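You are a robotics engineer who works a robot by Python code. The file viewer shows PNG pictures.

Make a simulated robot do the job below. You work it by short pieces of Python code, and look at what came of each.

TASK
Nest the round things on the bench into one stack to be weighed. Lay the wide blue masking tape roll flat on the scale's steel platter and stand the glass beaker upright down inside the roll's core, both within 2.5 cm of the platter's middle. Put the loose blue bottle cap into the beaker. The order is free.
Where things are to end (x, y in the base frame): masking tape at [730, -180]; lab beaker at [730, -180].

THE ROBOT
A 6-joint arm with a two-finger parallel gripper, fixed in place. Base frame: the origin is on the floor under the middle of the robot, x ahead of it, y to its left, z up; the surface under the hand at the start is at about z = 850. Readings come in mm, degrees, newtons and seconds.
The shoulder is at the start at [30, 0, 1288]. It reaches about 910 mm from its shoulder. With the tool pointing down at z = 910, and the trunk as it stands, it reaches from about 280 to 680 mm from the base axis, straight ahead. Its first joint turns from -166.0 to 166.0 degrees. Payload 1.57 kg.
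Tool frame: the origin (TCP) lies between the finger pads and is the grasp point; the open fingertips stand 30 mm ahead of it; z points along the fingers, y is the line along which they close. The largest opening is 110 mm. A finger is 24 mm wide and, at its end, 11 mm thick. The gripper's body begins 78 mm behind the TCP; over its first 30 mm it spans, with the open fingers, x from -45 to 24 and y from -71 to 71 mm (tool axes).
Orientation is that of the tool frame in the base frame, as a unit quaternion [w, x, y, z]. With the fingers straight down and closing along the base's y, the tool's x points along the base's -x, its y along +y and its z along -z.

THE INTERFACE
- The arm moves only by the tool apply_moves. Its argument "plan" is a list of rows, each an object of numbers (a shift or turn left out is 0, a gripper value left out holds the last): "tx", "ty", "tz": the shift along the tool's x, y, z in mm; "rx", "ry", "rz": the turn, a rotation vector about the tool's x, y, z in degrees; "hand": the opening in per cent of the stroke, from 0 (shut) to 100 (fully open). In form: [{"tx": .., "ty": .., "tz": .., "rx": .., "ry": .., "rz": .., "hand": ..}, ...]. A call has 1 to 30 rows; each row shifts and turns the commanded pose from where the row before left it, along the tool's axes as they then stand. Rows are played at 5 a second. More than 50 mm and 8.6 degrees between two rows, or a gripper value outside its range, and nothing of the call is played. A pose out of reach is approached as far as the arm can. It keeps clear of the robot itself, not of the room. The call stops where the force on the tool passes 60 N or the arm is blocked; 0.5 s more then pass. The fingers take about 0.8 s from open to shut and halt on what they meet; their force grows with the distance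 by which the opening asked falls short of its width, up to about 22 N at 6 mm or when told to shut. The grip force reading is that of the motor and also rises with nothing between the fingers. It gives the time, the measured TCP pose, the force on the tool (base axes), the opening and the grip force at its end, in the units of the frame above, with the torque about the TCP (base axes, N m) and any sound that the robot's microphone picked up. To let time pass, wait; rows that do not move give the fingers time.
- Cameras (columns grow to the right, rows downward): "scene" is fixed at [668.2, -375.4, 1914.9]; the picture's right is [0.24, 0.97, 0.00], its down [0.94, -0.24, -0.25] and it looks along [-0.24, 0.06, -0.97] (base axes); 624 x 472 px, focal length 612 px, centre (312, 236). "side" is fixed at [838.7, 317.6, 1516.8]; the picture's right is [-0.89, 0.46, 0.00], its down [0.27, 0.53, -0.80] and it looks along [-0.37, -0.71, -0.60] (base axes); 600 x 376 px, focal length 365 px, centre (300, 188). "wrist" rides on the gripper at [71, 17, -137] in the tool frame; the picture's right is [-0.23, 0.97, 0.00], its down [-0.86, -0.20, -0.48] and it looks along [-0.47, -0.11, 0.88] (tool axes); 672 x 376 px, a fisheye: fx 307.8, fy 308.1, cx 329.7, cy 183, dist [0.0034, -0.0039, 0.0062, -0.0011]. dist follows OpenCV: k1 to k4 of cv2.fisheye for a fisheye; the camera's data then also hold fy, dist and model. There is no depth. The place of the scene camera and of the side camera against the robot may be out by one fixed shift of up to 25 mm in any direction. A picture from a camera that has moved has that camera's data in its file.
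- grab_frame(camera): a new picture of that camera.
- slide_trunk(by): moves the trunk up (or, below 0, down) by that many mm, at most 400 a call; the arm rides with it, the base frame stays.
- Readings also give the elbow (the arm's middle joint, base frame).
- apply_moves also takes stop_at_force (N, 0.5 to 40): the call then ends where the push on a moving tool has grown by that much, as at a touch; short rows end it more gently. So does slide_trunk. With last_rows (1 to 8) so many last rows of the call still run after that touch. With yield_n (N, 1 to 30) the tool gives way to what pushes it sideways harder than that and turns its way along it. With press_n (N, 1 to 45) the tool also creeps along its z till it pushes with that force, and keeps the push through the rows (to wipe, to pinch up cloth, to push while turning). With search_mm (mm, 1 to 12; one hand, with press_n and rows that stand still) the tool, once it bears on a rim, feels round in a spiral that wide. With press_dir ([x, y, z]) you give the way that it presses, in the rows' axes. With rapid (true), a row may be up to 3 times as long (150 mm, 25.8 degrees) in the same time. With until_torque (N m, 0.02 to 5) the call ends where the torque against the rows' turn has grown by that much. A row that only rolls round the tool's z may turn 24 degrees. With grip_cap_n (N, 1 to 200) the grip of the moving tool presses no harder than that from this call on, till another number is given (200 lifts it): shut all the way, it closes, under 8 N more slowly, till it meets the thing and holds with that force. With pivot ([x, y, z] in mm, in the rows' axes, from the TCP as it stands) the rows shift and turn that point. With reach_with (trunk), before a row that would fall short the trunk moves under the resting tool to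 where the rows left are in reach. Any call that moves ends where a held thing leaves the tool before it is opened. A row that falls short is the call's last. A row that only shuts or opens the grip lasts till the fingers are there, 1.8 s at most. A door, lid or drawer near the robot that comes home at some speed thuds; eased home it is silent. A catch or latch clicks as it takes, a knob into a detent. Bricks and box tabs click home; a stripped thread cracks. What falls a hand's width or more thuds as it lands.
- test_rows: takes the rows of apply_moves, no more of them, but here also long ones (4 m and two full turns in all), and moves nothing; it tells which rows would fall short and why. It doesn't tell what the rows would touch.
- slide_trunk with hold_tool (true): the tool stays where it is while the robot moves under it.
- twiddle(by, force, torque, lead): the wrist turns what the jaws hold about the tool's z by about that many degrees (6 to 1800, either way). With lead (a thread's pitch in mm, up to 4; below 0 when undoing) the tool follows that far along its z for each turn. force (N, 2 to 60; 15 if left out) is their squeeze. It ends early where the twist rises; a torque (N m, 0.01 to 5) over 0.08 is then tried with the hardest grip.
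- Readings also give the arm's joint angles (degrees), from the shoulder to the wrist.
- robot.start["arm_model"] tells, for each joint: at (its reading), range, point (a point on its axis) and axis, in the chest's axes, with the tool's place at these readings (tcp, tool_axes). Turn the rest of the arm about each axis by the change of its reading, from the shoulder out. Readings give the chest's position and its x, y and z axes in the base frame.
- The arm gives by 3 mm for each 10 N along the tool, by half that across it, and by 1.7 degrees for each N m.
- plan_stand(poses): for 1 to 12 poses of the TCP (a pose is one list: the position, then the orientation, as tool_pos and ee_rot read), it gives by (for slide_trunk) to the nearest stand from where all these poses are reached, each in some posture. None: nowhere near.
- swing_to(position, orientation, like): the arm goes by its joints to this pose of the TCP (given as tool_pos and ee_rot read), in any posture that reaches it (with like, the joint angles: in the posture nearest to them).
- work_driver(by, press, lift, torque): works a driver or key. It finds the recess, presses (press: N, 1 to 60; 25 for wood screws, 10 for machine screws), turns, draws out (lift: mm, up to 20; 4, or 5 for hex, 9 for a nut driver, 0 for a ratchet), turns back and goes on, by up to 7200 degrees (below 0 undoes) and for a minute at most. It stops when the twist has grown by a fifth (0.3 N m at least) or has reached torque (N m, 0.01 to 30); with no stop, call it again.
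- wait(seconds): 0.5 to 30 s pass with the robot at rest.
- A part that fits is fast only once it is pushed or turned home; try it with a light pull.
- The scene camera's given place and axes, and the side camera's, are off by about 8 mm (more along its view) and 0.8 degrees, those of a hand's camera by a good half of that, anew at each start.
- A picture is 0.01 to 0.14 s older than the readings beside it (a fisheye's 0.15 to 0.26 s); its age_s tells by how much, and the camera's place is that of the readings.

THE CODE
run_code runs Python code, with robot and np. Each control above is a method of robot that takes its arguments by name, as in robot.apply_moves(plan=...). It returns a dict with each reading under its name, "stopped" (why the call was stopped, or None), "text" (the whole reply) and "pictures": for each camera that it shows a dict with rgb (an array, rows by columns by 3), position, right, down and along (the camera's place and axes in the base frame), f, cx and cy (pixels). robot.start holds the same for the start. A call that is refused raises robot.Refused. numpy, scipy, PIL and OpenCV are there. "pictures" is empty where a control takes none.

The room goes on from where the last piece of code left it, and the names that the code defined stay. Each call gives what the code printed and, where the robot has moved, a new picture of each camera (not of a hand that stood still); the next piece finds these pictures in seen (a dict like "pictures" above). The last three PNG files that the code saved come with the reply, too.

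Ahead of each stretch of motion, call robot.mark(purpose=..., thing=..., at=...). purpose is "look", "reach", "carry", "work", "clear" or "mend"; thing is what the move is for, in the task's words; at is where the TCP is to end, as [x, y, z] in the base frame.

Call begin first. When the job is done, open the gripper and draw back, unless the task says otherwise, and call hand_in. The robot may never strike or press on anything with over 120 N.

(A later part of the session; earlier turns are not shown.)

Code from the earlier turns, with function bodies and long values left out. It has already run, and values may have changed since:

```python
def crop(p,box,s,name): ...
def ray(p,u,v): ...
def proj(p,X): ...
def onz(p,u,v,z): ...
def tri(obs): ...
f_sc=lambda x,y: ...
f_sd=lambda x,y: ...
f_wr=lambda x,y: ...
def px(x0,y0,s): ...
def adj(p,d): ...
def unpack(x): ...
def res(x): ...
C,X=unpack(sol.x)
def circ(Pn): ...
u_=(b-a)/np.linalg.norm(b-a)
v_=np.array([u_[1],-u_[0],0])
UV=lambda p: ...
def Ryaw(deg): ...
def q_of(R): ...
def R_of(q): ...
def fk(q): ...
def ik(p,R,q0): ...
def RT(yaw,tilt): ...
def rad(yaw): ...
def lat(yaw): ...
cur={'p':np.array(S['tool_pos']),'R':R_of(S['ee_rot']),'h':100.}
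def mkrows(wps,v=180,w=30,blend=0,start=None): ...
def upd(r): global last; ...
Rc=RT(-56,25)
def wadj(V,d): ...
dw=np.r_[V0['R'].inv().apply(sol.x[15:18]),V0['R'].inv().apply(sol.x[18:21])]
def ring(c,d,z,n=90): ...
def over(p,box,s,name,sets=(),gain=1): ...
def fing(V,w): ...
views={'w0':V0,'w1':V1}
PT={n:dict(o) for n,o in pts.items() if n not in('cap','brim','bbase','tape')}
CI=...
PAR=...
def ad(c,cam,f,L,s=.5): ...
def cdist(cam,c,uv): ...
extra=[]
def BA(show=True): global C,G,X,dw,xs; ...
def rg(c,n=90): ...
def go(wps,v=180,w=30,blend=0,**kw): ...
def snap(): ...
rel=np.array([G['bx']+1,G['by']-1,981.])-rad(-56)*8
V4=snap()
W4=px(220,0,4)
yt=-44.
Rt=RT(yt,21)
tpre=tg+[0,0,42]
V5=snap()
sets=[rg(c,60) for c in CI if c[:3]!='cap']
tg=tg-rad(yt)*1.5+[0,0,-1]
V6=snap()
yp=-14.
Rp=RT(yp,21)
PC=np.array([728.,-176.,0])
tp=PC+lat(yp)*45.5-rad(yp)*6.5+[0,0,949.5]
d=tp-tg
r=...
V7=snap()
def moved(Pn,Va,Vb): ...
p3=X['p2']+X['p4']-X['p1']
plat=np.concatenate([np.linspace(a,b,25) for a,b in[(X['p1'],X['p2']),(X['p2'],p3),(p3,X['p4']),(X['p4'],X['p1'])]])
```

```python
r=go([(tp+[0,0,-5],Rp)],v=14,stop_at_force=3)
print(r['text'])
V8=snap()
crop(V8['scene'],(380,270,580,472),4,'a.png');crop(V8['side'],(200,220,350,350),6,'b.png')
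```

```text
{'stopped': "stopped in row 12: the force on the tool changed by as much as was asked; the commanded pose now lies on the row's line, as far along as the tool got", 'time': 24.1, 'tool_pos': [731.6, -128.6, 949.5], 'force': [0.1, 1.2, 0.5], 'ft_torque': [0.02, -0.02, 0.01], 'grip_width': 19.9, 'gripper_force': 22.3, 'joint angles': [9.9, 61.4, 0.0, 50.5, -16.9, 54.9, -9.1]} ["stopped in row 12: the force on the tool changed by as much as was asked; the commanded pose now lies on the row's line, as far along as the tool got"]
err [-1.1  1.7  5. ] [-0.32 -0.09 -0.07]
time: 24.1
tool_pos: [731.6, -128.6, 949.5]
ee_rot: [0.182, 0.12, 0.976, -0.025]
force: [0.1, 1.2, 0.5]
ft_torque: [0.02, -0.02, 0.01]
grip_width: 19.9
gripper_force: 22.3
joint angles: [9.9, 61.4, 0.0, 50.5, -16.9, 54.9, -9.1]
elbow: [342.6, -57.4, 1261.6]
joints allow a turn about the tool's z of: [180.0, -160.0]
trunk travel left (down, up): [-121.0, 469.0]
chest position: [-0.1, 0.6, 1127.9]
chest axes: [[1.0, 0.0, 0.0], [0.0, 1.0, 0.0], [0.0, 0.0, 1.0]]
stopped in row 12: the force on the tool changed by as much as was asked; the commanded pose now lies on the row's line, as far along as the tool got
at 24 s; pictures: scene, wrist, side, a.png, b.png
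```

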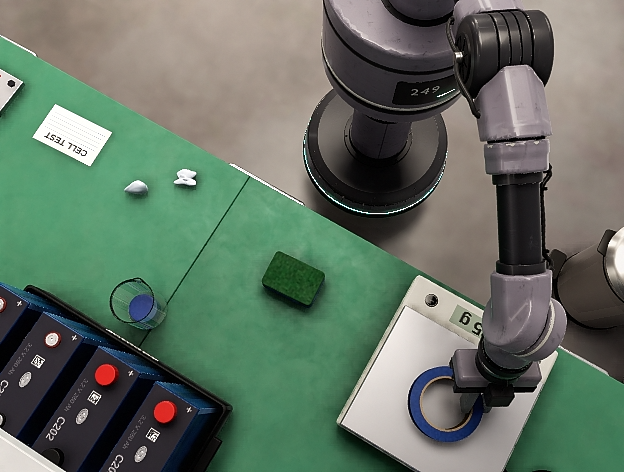

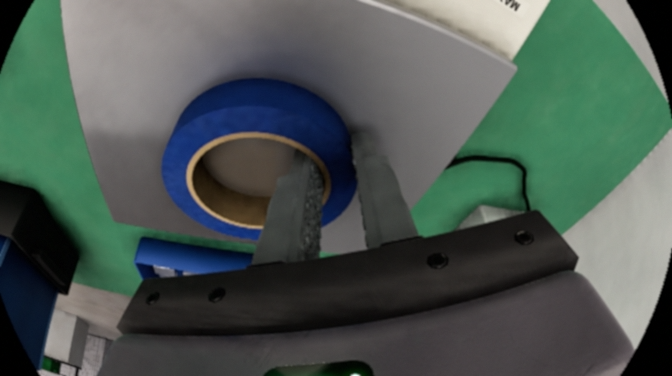

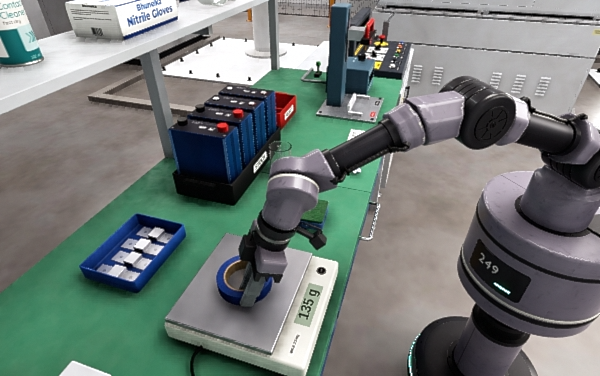

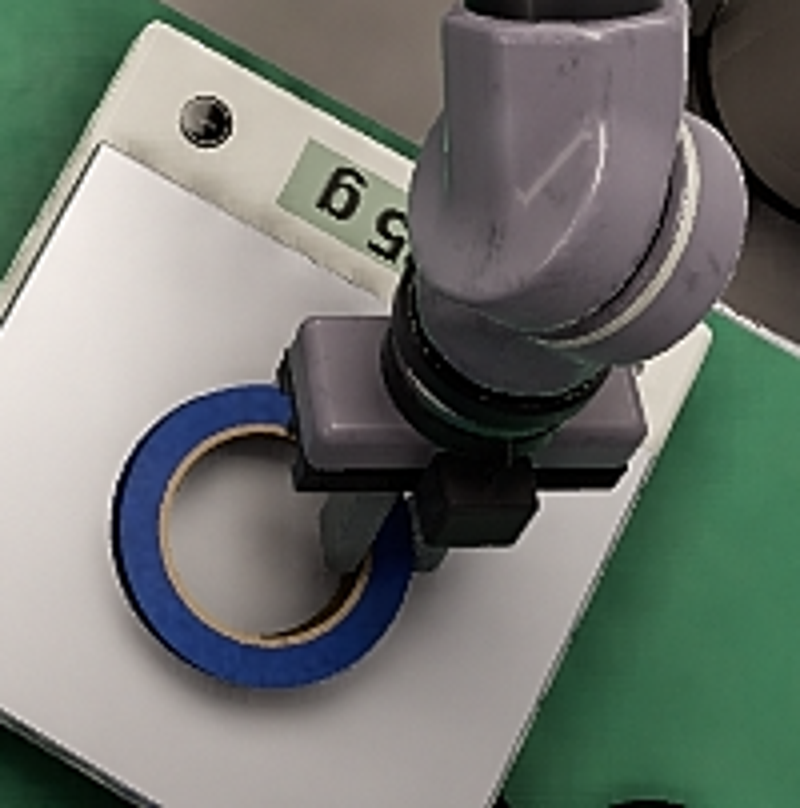

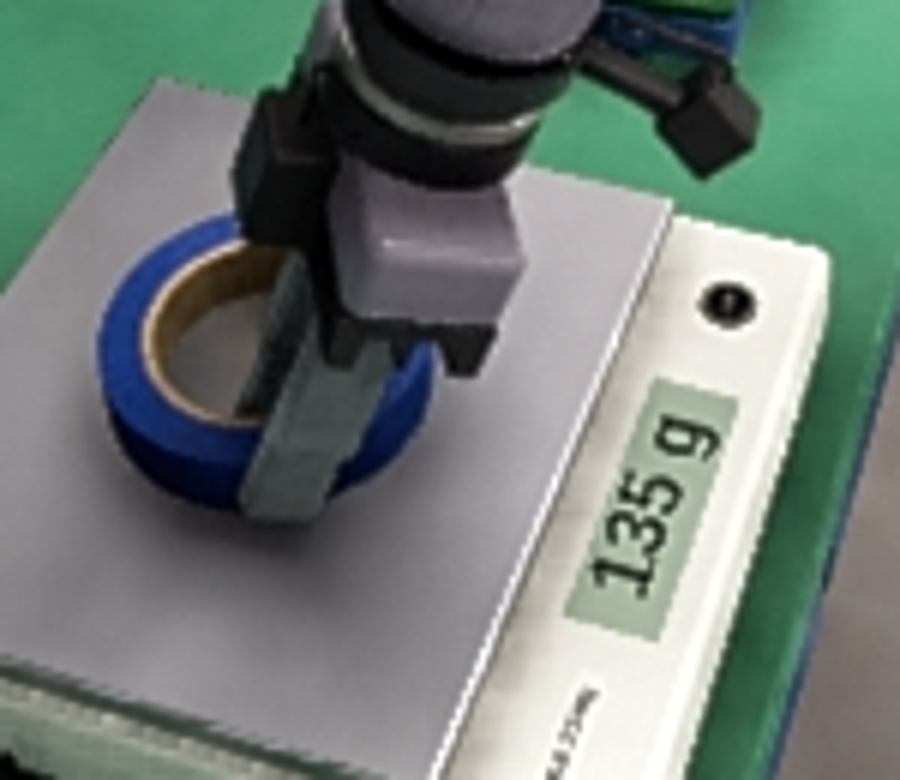

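```python
cur['p']=np.r_[tp[:2],950.5];cur['R']=Rp
robot.mark(purpose='clear',thing='masking tape roll',at=[float(round(tp[0])),float(round(tp[1])),990.])
r=robot.apply_moves(plan=[{'hand':40}]);last=r;cur['h']=40
yb=-52.;Rb=RT(yb,28)
bg=np.array([G['bx'],G['by'],919.])-rad(yb)*3
bpre=bg-Rb.apply([0,0,70])
robot.mark(purpose='reach',thing='glass beaker',at=[float(a) for a in bg.round()])
d=bpre-tp
r=go([(np.r_[tp[:2],1012],Rp,40),(np.r_[tp[:2]+.3*d[:2],1050],RT(-24,23),55),(np.r_[tp[:2]+.9*d[:2]-rad(yb)[:2]*15,1030],RT(-50,28),88),(bpre,Rb,88)],v=200,blend=16)
V9=snap()
over(wadj(V9,dw),(200,0,480,220),5,'a.png',[rg('bR',60),rg('bB',60),fing({'p':bg,'R':Rb},96)],1.4)
crop(V9['scene'],(380,340,500,460),9,'b.png');crop(V9['side'],(200,240,330,340),9,'c.png')
```

```text
{'stopped': None, 'time': 28.9, 'tool_pos': [429.6, -582.9, 980.6], 'force': [0.1, 0.6, 0.1], 'ft_torque': [-0.04, 0.02, -0.01], 'grip_width': 96.8, 'gripper_force': 0.0, 'joint angles': [56.2, 52.6, 0.0, 64.6, -7.2, 41.0, -17.2]} []
err [ 0.5 -0.5 -0.2] [0.33 0.17 0.1 ]
at 29 s; pictures: scene, wrist, side, a.png, b.png, c.png
```

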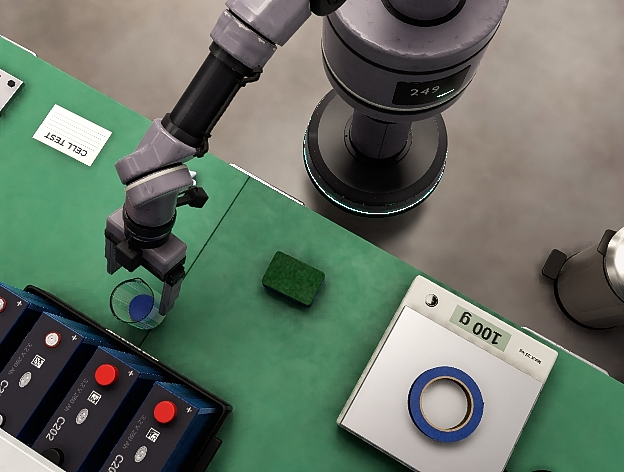

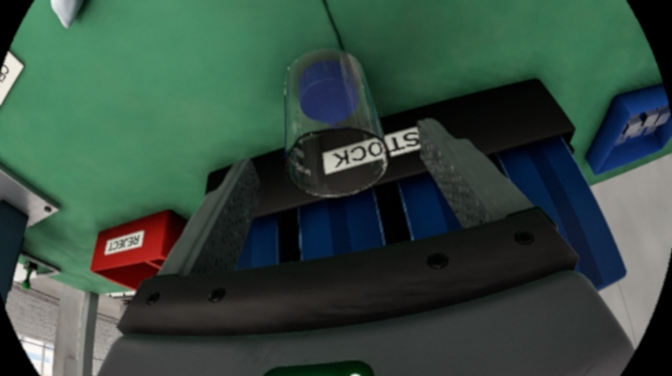

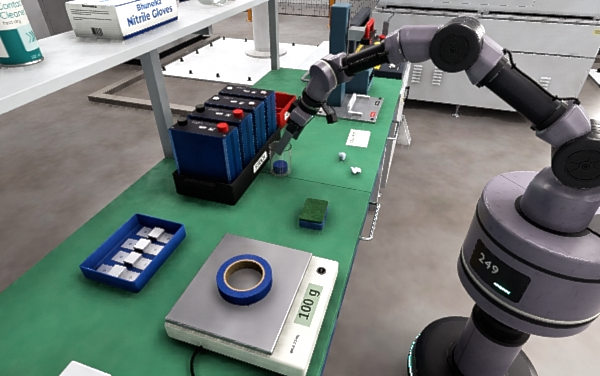

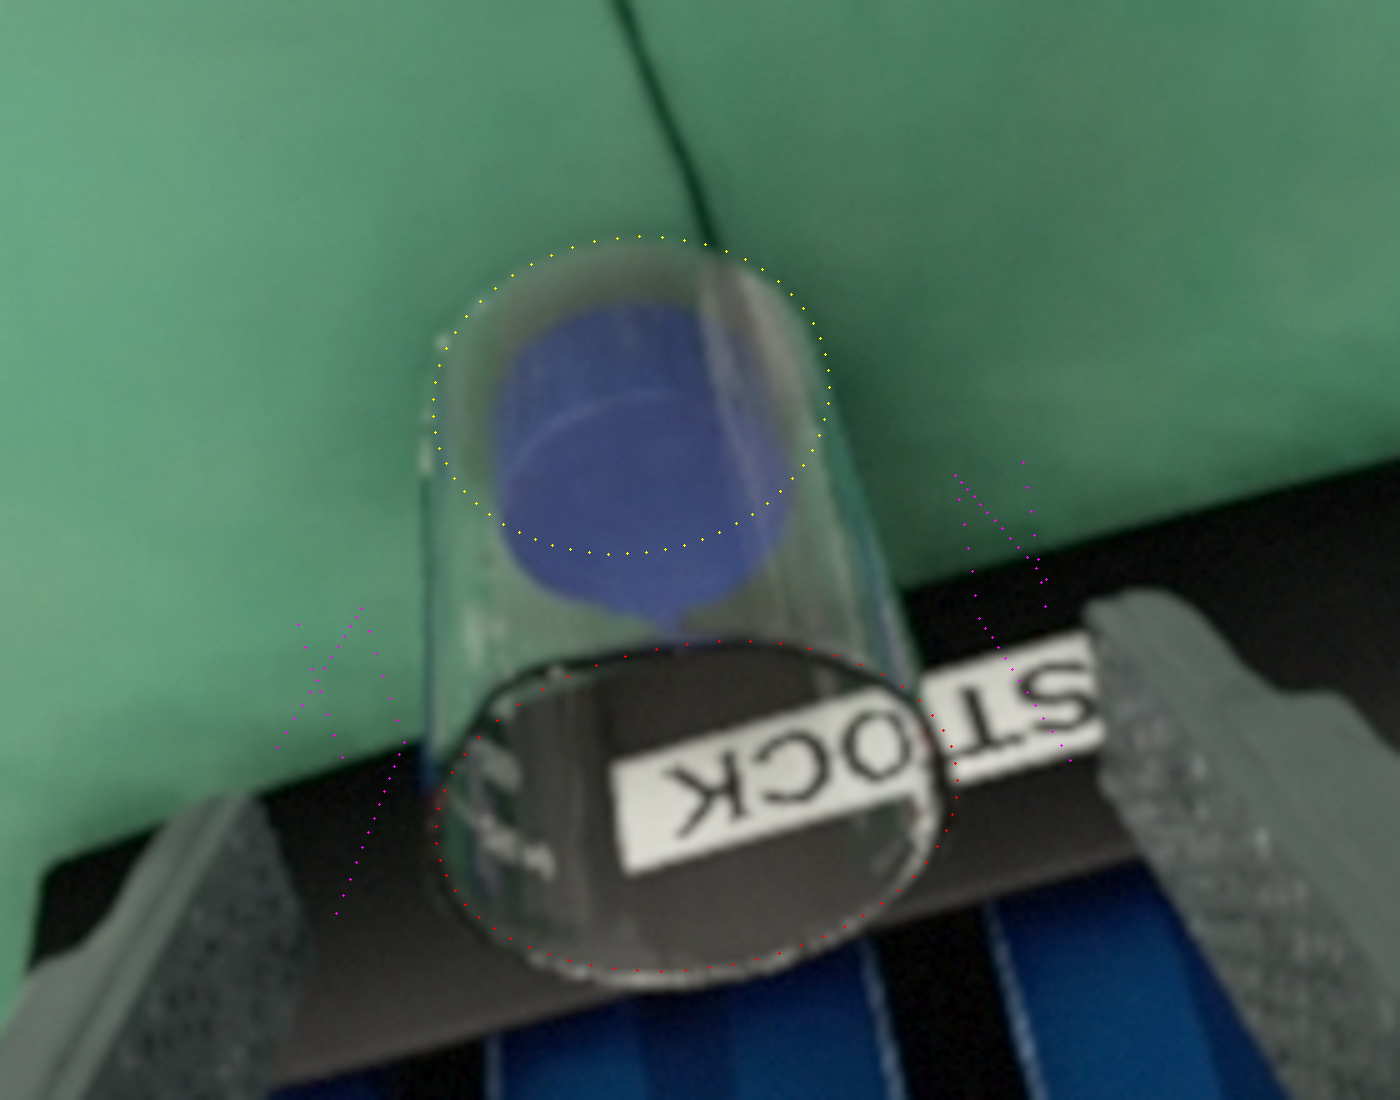

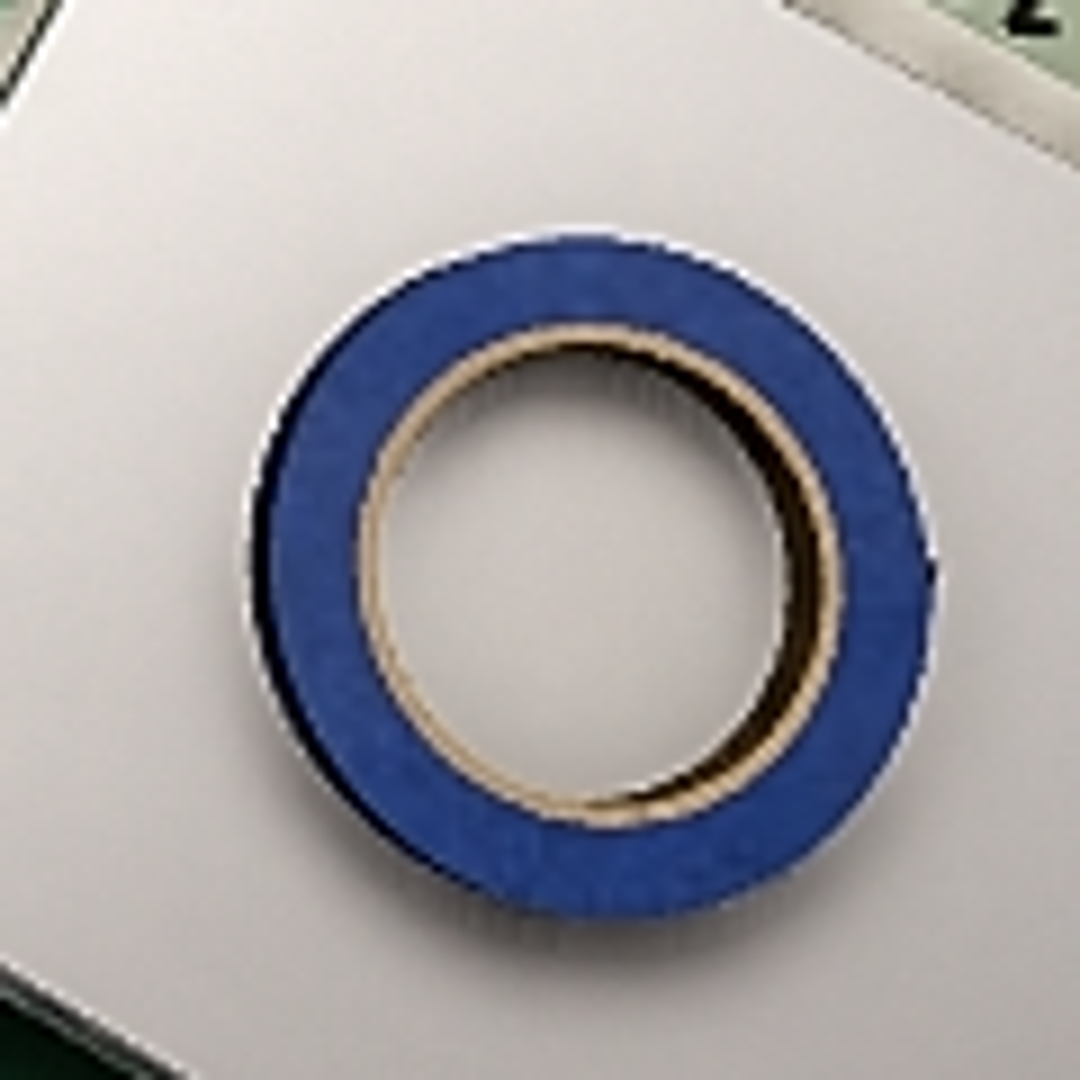

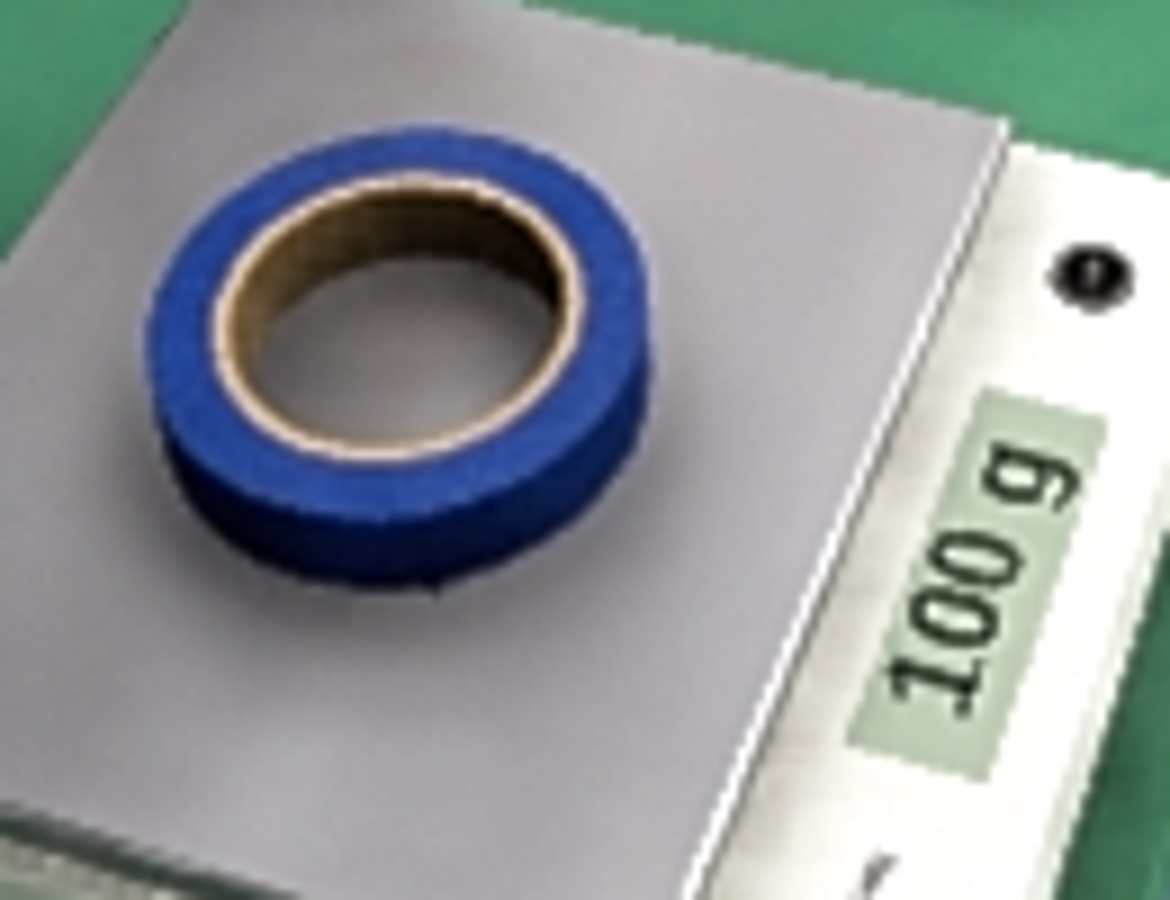

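```python
bg=bg-lat(yb)*1.0+rad(yb)*1
r=go([(bg,Rb)],v=100)
r=robot.apply_moves(plan=[{'hand':0}],grip_cap_n=14);last=r;cur['h']=0;print(r['text'])
V10=snap()
over(wadj(V10,dw),(200,50,500,290),5,'a.png',[],1.5)
S9=px(380,340,9);D9=px(200,240,9)
CI.update({'sO':('sx','sy','stop','tod'),'sI':('sx','sy','stop','tid'),'sC':('sx','sy','stop','tcd')});PAR.update(sx=727,sy=-175,stop=938,tcd=81)
ad('sO','sc',S9,[(590,233),(936,585),(620,922),(272,560),(830,325),(850,815)]);ad('sC','sc',S9,[(595,323),(845,580),(615,828),(358,565),(770,392),(425,398),(432,755),(783,750)])
ad('sO','sd',D9,[(146,345),(420,126),(650,310),(380,519)]);ad('sC','sd',D9,[(214,335),(415,171),(585,300),(385,463)])
views['w7']=V7;views['w9']=V9;W7=px(0,0,2);W9=px(200,0,5)
PT['p2']['w7']=W7(998,101);PT['p4']['w7']=W7(244,402)
ad('bR','w9',W9,[(432,830),(750,641),(860,664),(942,770),(915,865),(800,952),(670,979),(545,960)])
ad('bB','w9',W9,[(640,240),(500,290),(790,297)],1)
extra.append(lambda Cc,g,Xp:((g['stop']-Xp['p1'][2])-(g['ttop']-g['tz']))/.4)
BA()
```

```text
{'stopped': None, 'time': 30.6, 'tool_pos': [448.3, -609.7, 919.4], 'force': [0.4, -0.5, -0.6], 'ft_torque': [0.0, 0.01, -0.02], 'grip_width': 96.8, 'gripper_force': 0.1, 'joint angles': [56.1, 64.5, 0.0, 52.2, -7.4, 40.9, -16.9]} []
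err [-0.9  0.   0.4] [-0.23  0.04 -0.01]
time: 32.1
tool_pos: [448.2, -609.8, 919.5]
ee_rot: [0.218, 0.425, 0.872, -0.108]
force: [-0.2, -0.1, 0.0]
mean force: [-0.02, -0.09, -0.18]
ft_torque: [0.0, 0.0, 0.01]
grip_width: 70.2
gripper_force: 13.3
joint angles: [56.1, 64.5, 0.0, 52.3, -7.4, 40.8, -16.9]
elbow: [211.4, -269.6, 1244.4]
joints allow a turn about the tool's z of: [190.0, -150.0]
trunk travel left (down, up): [-121.0, 469.0]
chest position: [-0.1, 0.6, 1127.9]
chest axes: [[1.0, 0.0, 0.0], [0.0, 1.0, 0.0], [0.0, 0.0, 1.0]]
cost 110.4 [ 6.    0.39 -4.03 -2.56  1.42 -1.29  0.21  0.64 -0.39  5.39 -1.25 -0.48
 -0.45  0.54  0.35 -2.71 -3.18  2.23  0.16  0.35  0.08  1.04 -1.  ]
{'capx': 304.4, 'capy': -656.7, 'capz': 876.7, 'capd': 46.6, 'tz': 852.7, 'tx': 524.9, 'ty': -521.2, 'ttop': 876.4, 'tod': 112.9, 'tid': 74.1, 'bx': 451.0, 'by': -611.0, 'bz': 944.8, 'brd': 68.8, 'bd': 68.1, 'sx': 726.3, 'sy': -174.3, 'stop': 937.6, 'tcd': 83.1}
{'seamsc': [0.8, -2.9], 'bRw1_23': [0.8, 0.7, -1.5, 1.6, 2.9, -0.6], 'tOw3_26': [2.5, 0.6, -1.2, 0.4, 1.2, 3.0, 0.6], 'bRw4_29': [-1.2, 1.6, 1.0, -0.6, -3.7, 1.7, 2.7, -0.4, 0.1], 'tOw4_30': [0.4, -2.9, -1.8, -0.1, -0.0, 0.8, -0.4], 'tIw4_31': [0.5, 2.2, 0.3, -0.5, 0.7], 'sOsc_35': [-0.2, 0.4, 0.5, -0.5, 2.3, -0.6], 'bRw9_39': [-0.9, 1.3, 1.9, -3.0, -1.5, 1.9, 2.2, 0.7]}
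platter [ 726.3 -174.7  913.3]
at 32 s; pictures: scene, wrist, side, a.png
```

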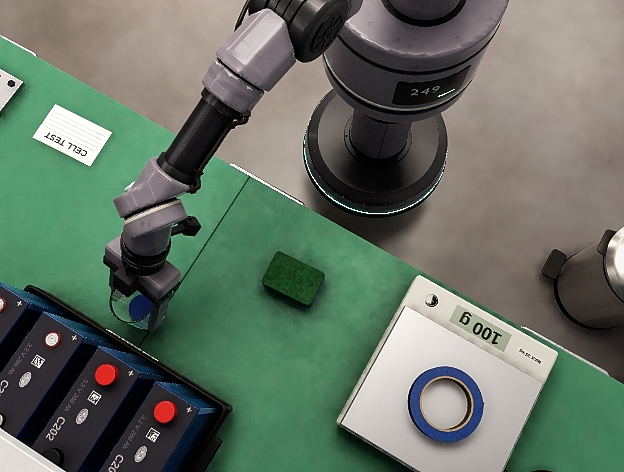

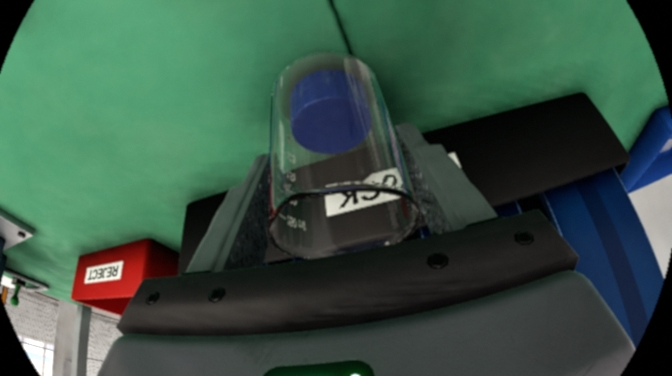

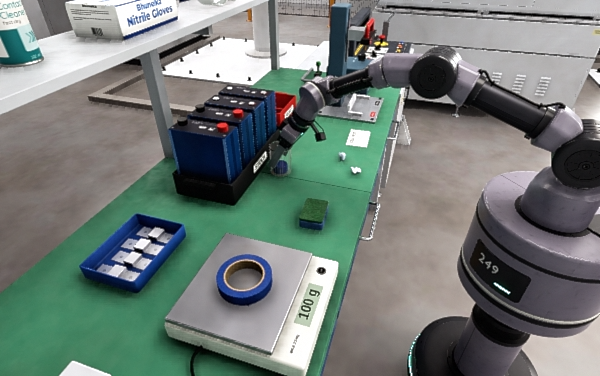

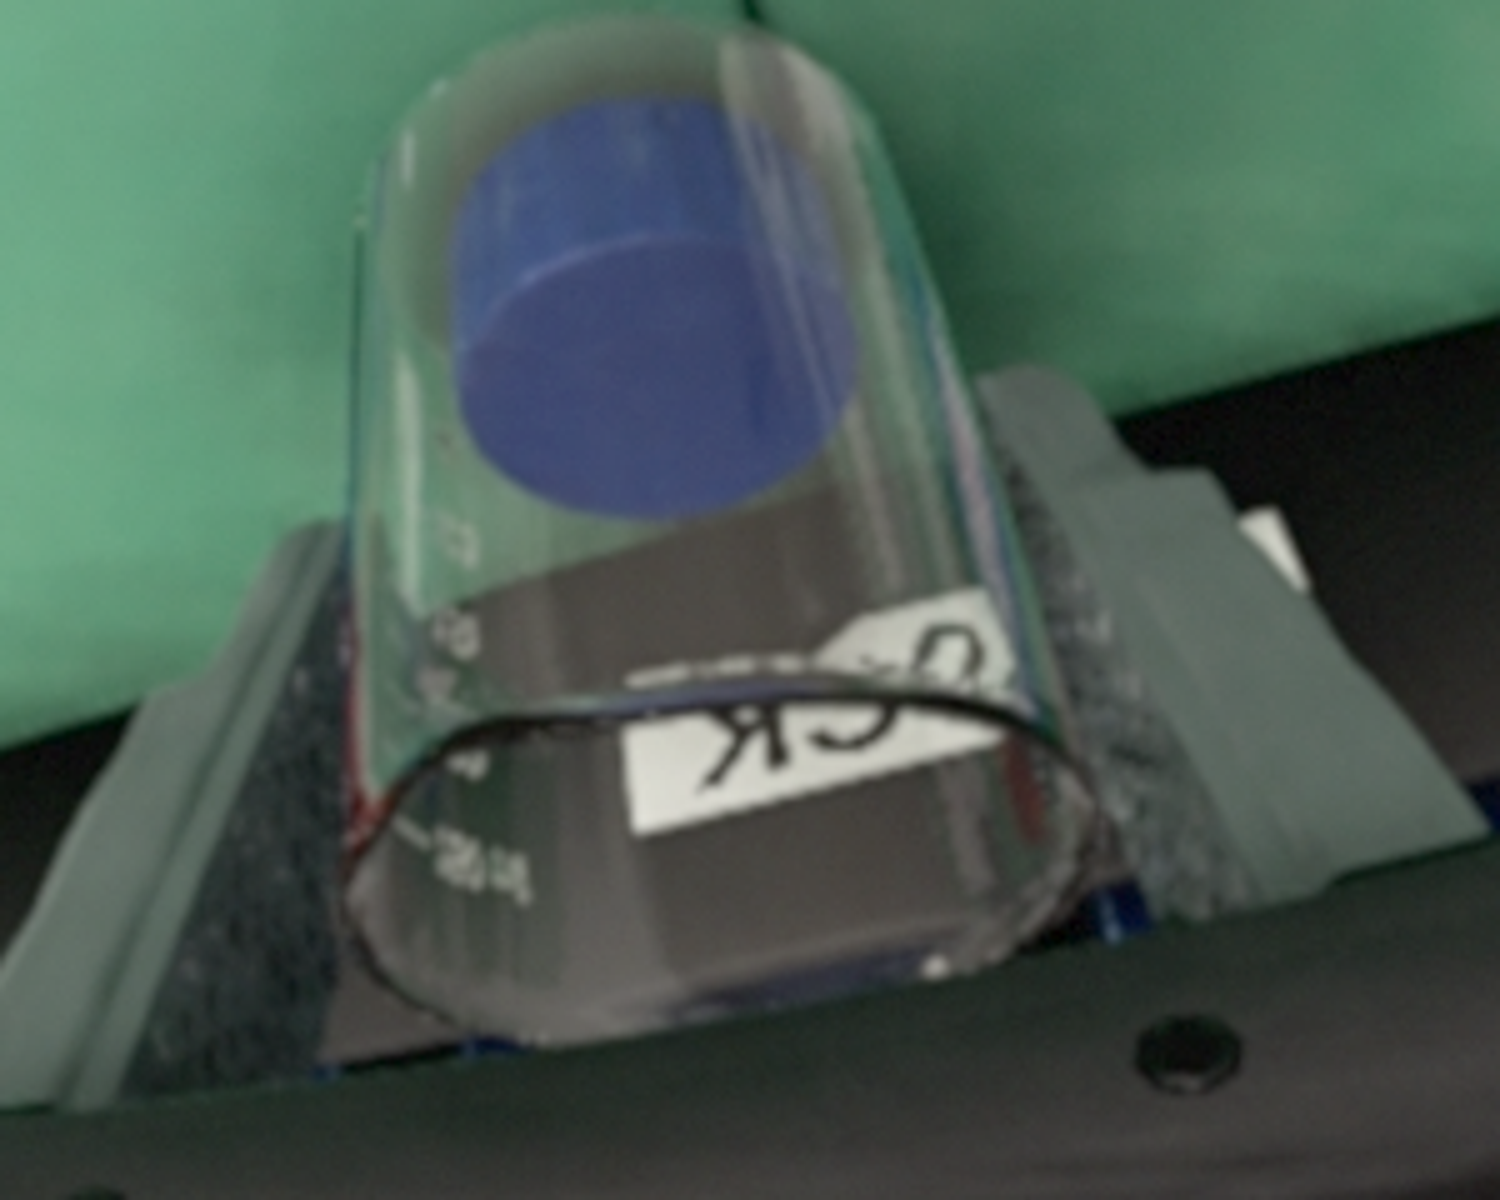

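```python
Rq=RT(yp,28)
bp=np.array([G['sx']+.7,G['sy']-.3,981.])-rad(yp)*2.5
robot.mark(purpose='carry',thing='glass beaker',at=[float(a) for a in bp.round()])
d=bp-bg
r=go([(bg-v_*14+u_*6+[0,0,55],Rb),(np.r_[bg[:2]+.35*d[:2],1045],RT(-40,28)),(np.r_[bg[:2]+.9*d[:2],1048],RT(-16,28)),(bp+[0,0,34],Rq)],v=170,blend=20)
V11=snap()
w11=wadj(V11,dw)
over(w11,(200,0,500,270),4,'a.png',[],1.2)
crop(V11['scene'],(390,340,510,460),9,'b.png');crop(V11['side'],(190,190,310,320),8,'c.png')
```

```text
{'stopped': None, 'time': 36.7, 'tool_pos': [723.1, -171.6, 1015.2], 'force': [-0.1, 0.0, -1.4], 'ft_torque': [0.01, -0.01, -0.02], 'grip_width': 70.2, 'gripper_force': 13.4, 'joint angles': [13.8, 51.6, 0.0, 60.2, -12.8, 46.6, -11.6]} []
err [-1.4  2.4  0.2] [-0.28  0.05 -0.04]
at 37 s; pictures: scene, wrist, side, a.png, b.png, c.png
```

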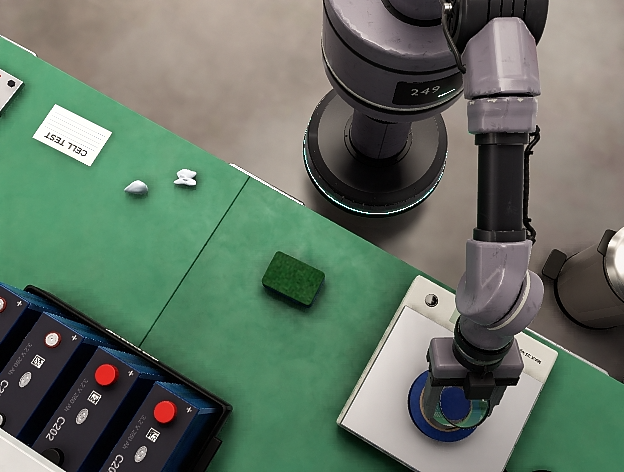

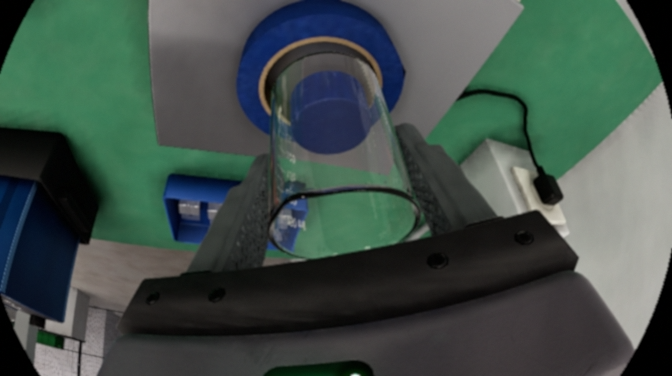

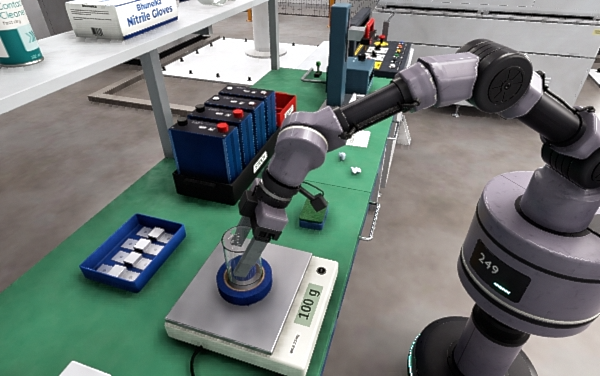

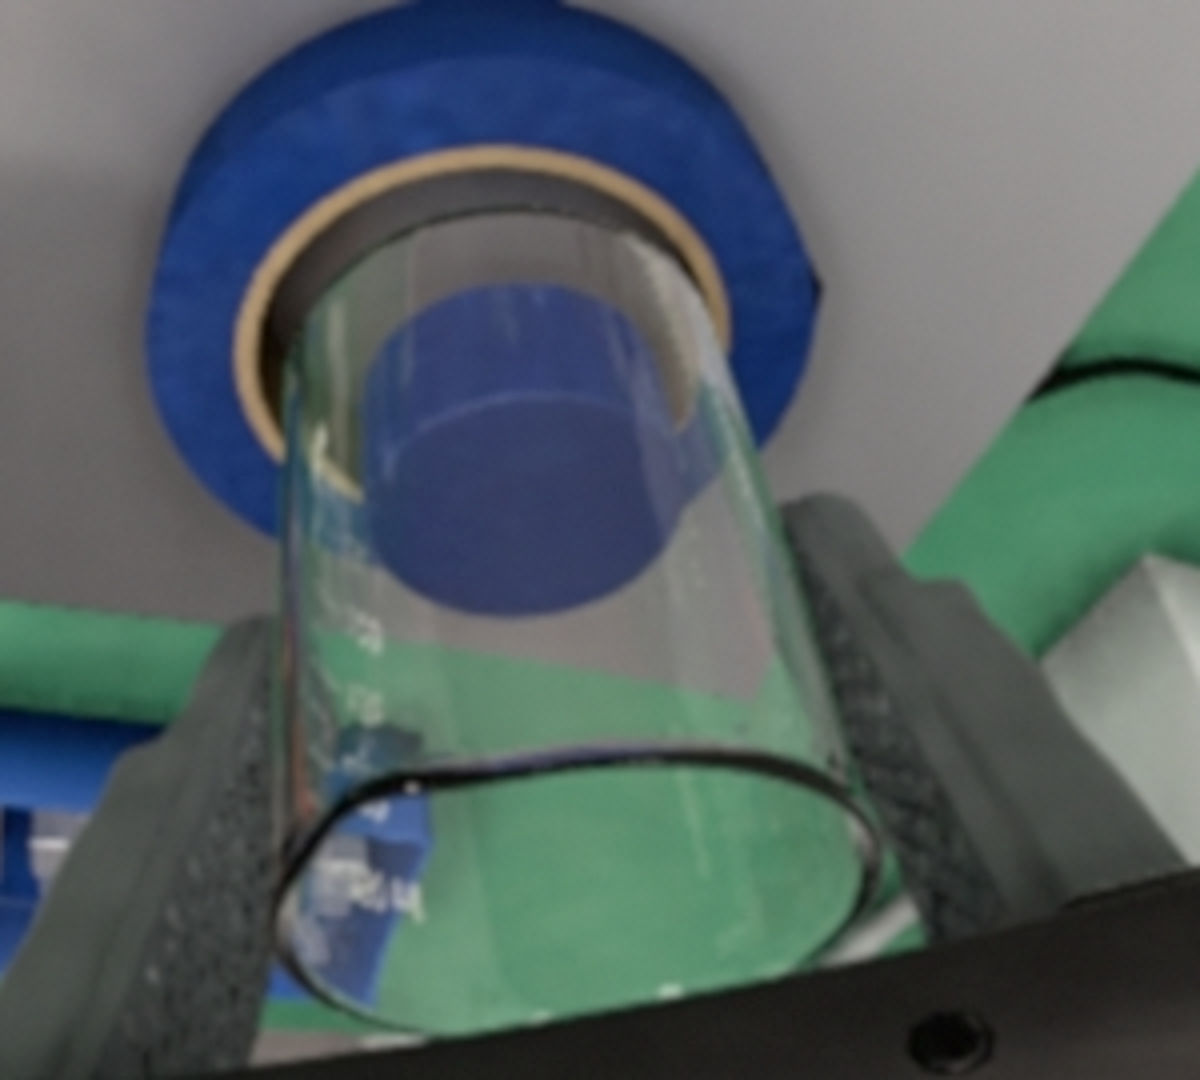

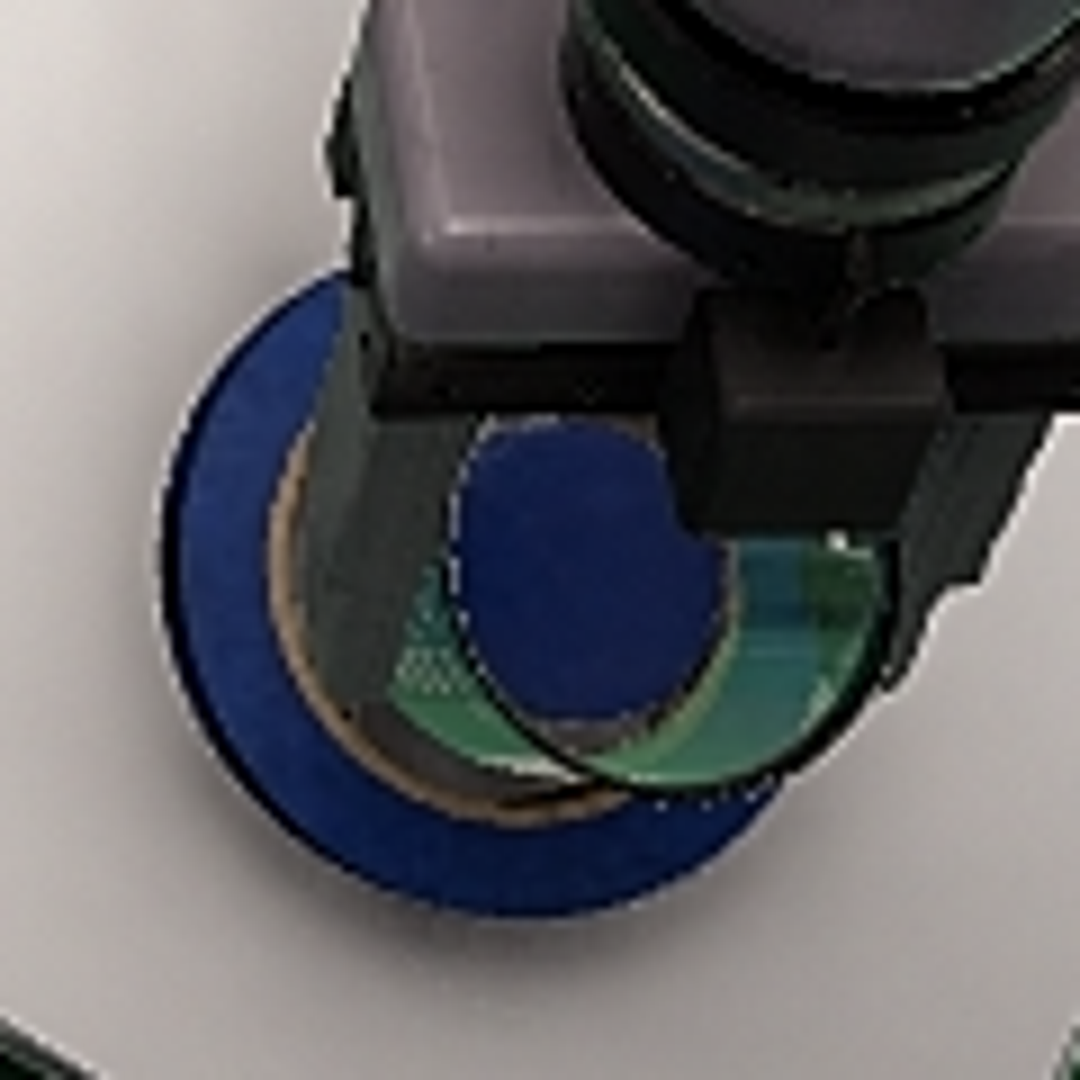

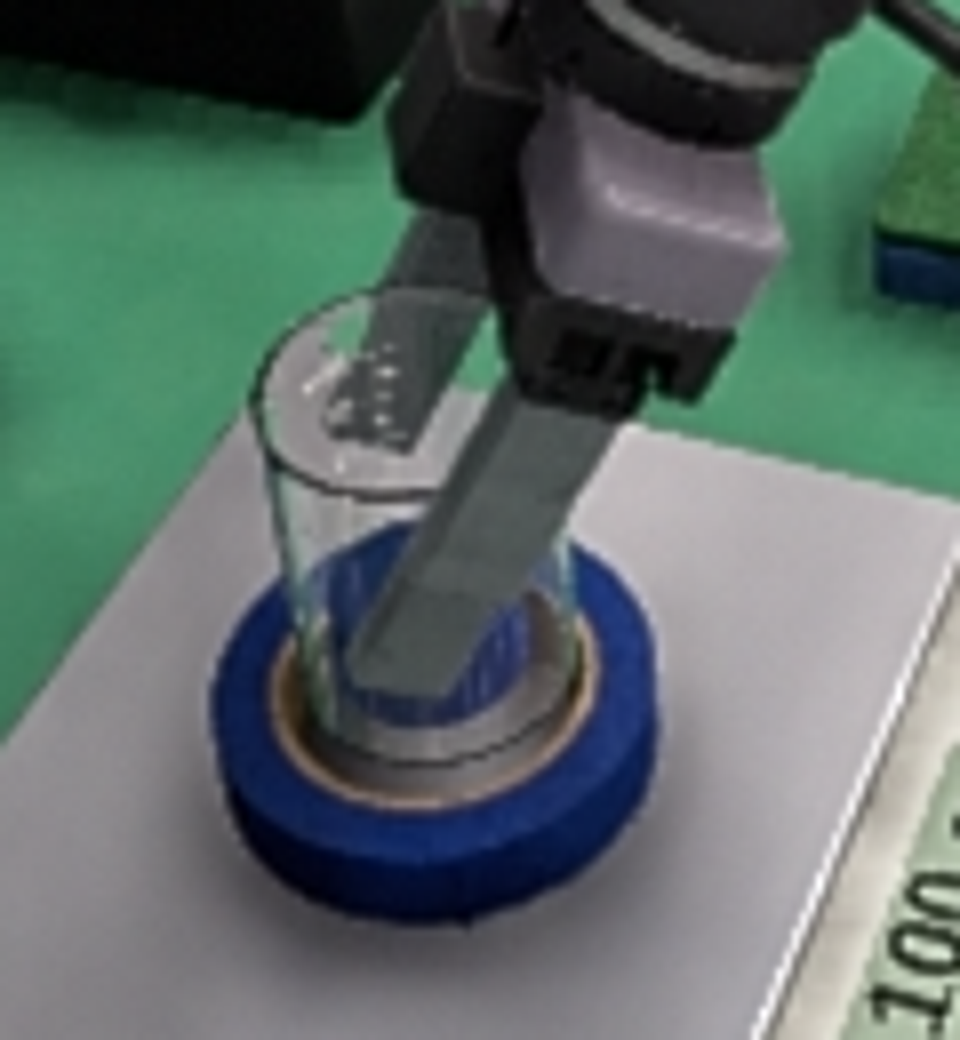

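```python
W11=px(200,0,4);S11=px(390,340,9);D11=px(190,190,8)
views['w11']=V11
CI.update({'hB':('hx','hy','hz','hd'),'hR':('rx','ry','rz','brd')});PAR.update(hx=727,hy=-174,hz=948,hd=69,rx=727,ry=-174,rz=1041)
ad('sC','w11',W11,[(234,350),(265,255),(360,178),(490,144),(610,168),(695,235),(730,325),(258,435)])
ad('sI','w11',W11,[(259,345),(300,252),(495,168),(620,200),(690,272)],.7)
ad('sO','w11',W11,[(146,330),(190,462),(260,533),(800,380)])
ad('hB','w11',W11,[(330,285),(400,234),(515,206),(610,224),(680,275)],.6)
ad('hR','w11',W11,[(280,925),(330,997),(400,1030),(680,757),(790,772),(872,850),(835,940)],.8)
ad('hB','sc',S11,[(420,738),(470,764),(530,776)]);ad('hR','sc',S11,[(447,580),(480,682),(570,763),(685,791),(810,742),(890,580)])
ad('hB','sd',D11,[(345,740),(425,766),(500,750),(560,710)]);ad('hR','sd',D11,[(254,400),(285,465),(380,498),(290,325),(400,285)])
extra.append(lambda Cc,g,Xp:((g['rz']-g['hz'])-(g['bz']-g['tz']))/.7)
BA()
off=np.array([G['hx']-G['sx'],G['hy']-G['sy'],G['hz']-G['stop']]);print('offset',off.round(1),off@rad(yp),off@lat(yp))
sets=[rg(c,50) for c in('sC','hB','hR')]
over(C['w11'],(200,0,500,270),4,'a.png',sets,1.2)
over(dict(C['sc'],rgb=V11['scene']['rgb']),(390,340,510,460),8,'b.png',sets,1.3)
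over(dict(C['sd'],rgb=V11['side']['rgb']),(190,190,310,320),8,'c.png',sets,1.3)
```

```text
cost 132.4 [ 7.07  0.84 -4.26 -2.02  2.04 -1.18  0.15  0.71 -0.45  5.28 -1.66 -0.68
 -0.49  0.53  0.29 -2.83 -3.25  1.92  0.12  0.4   0.12  1.07 -1.16]
{'capx': 304.3, 'capy': -656.6, 'capz': 876.9, 'capd': 46.6, 'tz': 852.9, 'tx': 525.1, 'ty': -521.1, 'ttop': 876.6, 'tod': 112.8, 'tid': 74.3, 'bx': 451.0, 'by': -610.9, 'bz': 945.0, 'brd': 68.7, 'bd': 68.1, 'sx': 726.7, 'sy': -174.7, 'stop': 937.2, 'tcd': 83.0, 'hx': 725.7, 'hy': -172.1, 'hz': 948.8, 'hd': 69.9, 'rx': 725.5, 'ry': -171.7, 'rz': 1041.0}
{'seamsc': [0.7, -3.0], 'bRw1_23': [0.7, 0.6, -1.5, 1.6, 2.9, -0.5], 'tOw3_26': [2.7, 0.8, -1.1, 0.5, 1.3, 3.1, 0.8], 'bRw4_29': [-1.1, 1.6, 1.0, -0.6, -3.6, 1.7, 2.7, -0.4, 0.1], 'tOw4_30': [0.6, -2.7, -1.6, -0.0, 0.1, 0.9, -0.2], 'sOsc_35': [-0.1, 1.0, 0.6, -1.0, 2.7, -0.1], 'bRw9_39': [-0.7, 1.3, 2.0, -2.9, -1.5, 1.9, 2.1, 0.7], 'sOw11_43': [-0.6, -2.3, 0.4, -0.6]}
platter [ 726.7 -174.8  913. ]
offset [-1.1  2.6 11.5] -1.666693029497132 2.312535539503612
at 37 s; pictures: a.png, b.png, c.png
```

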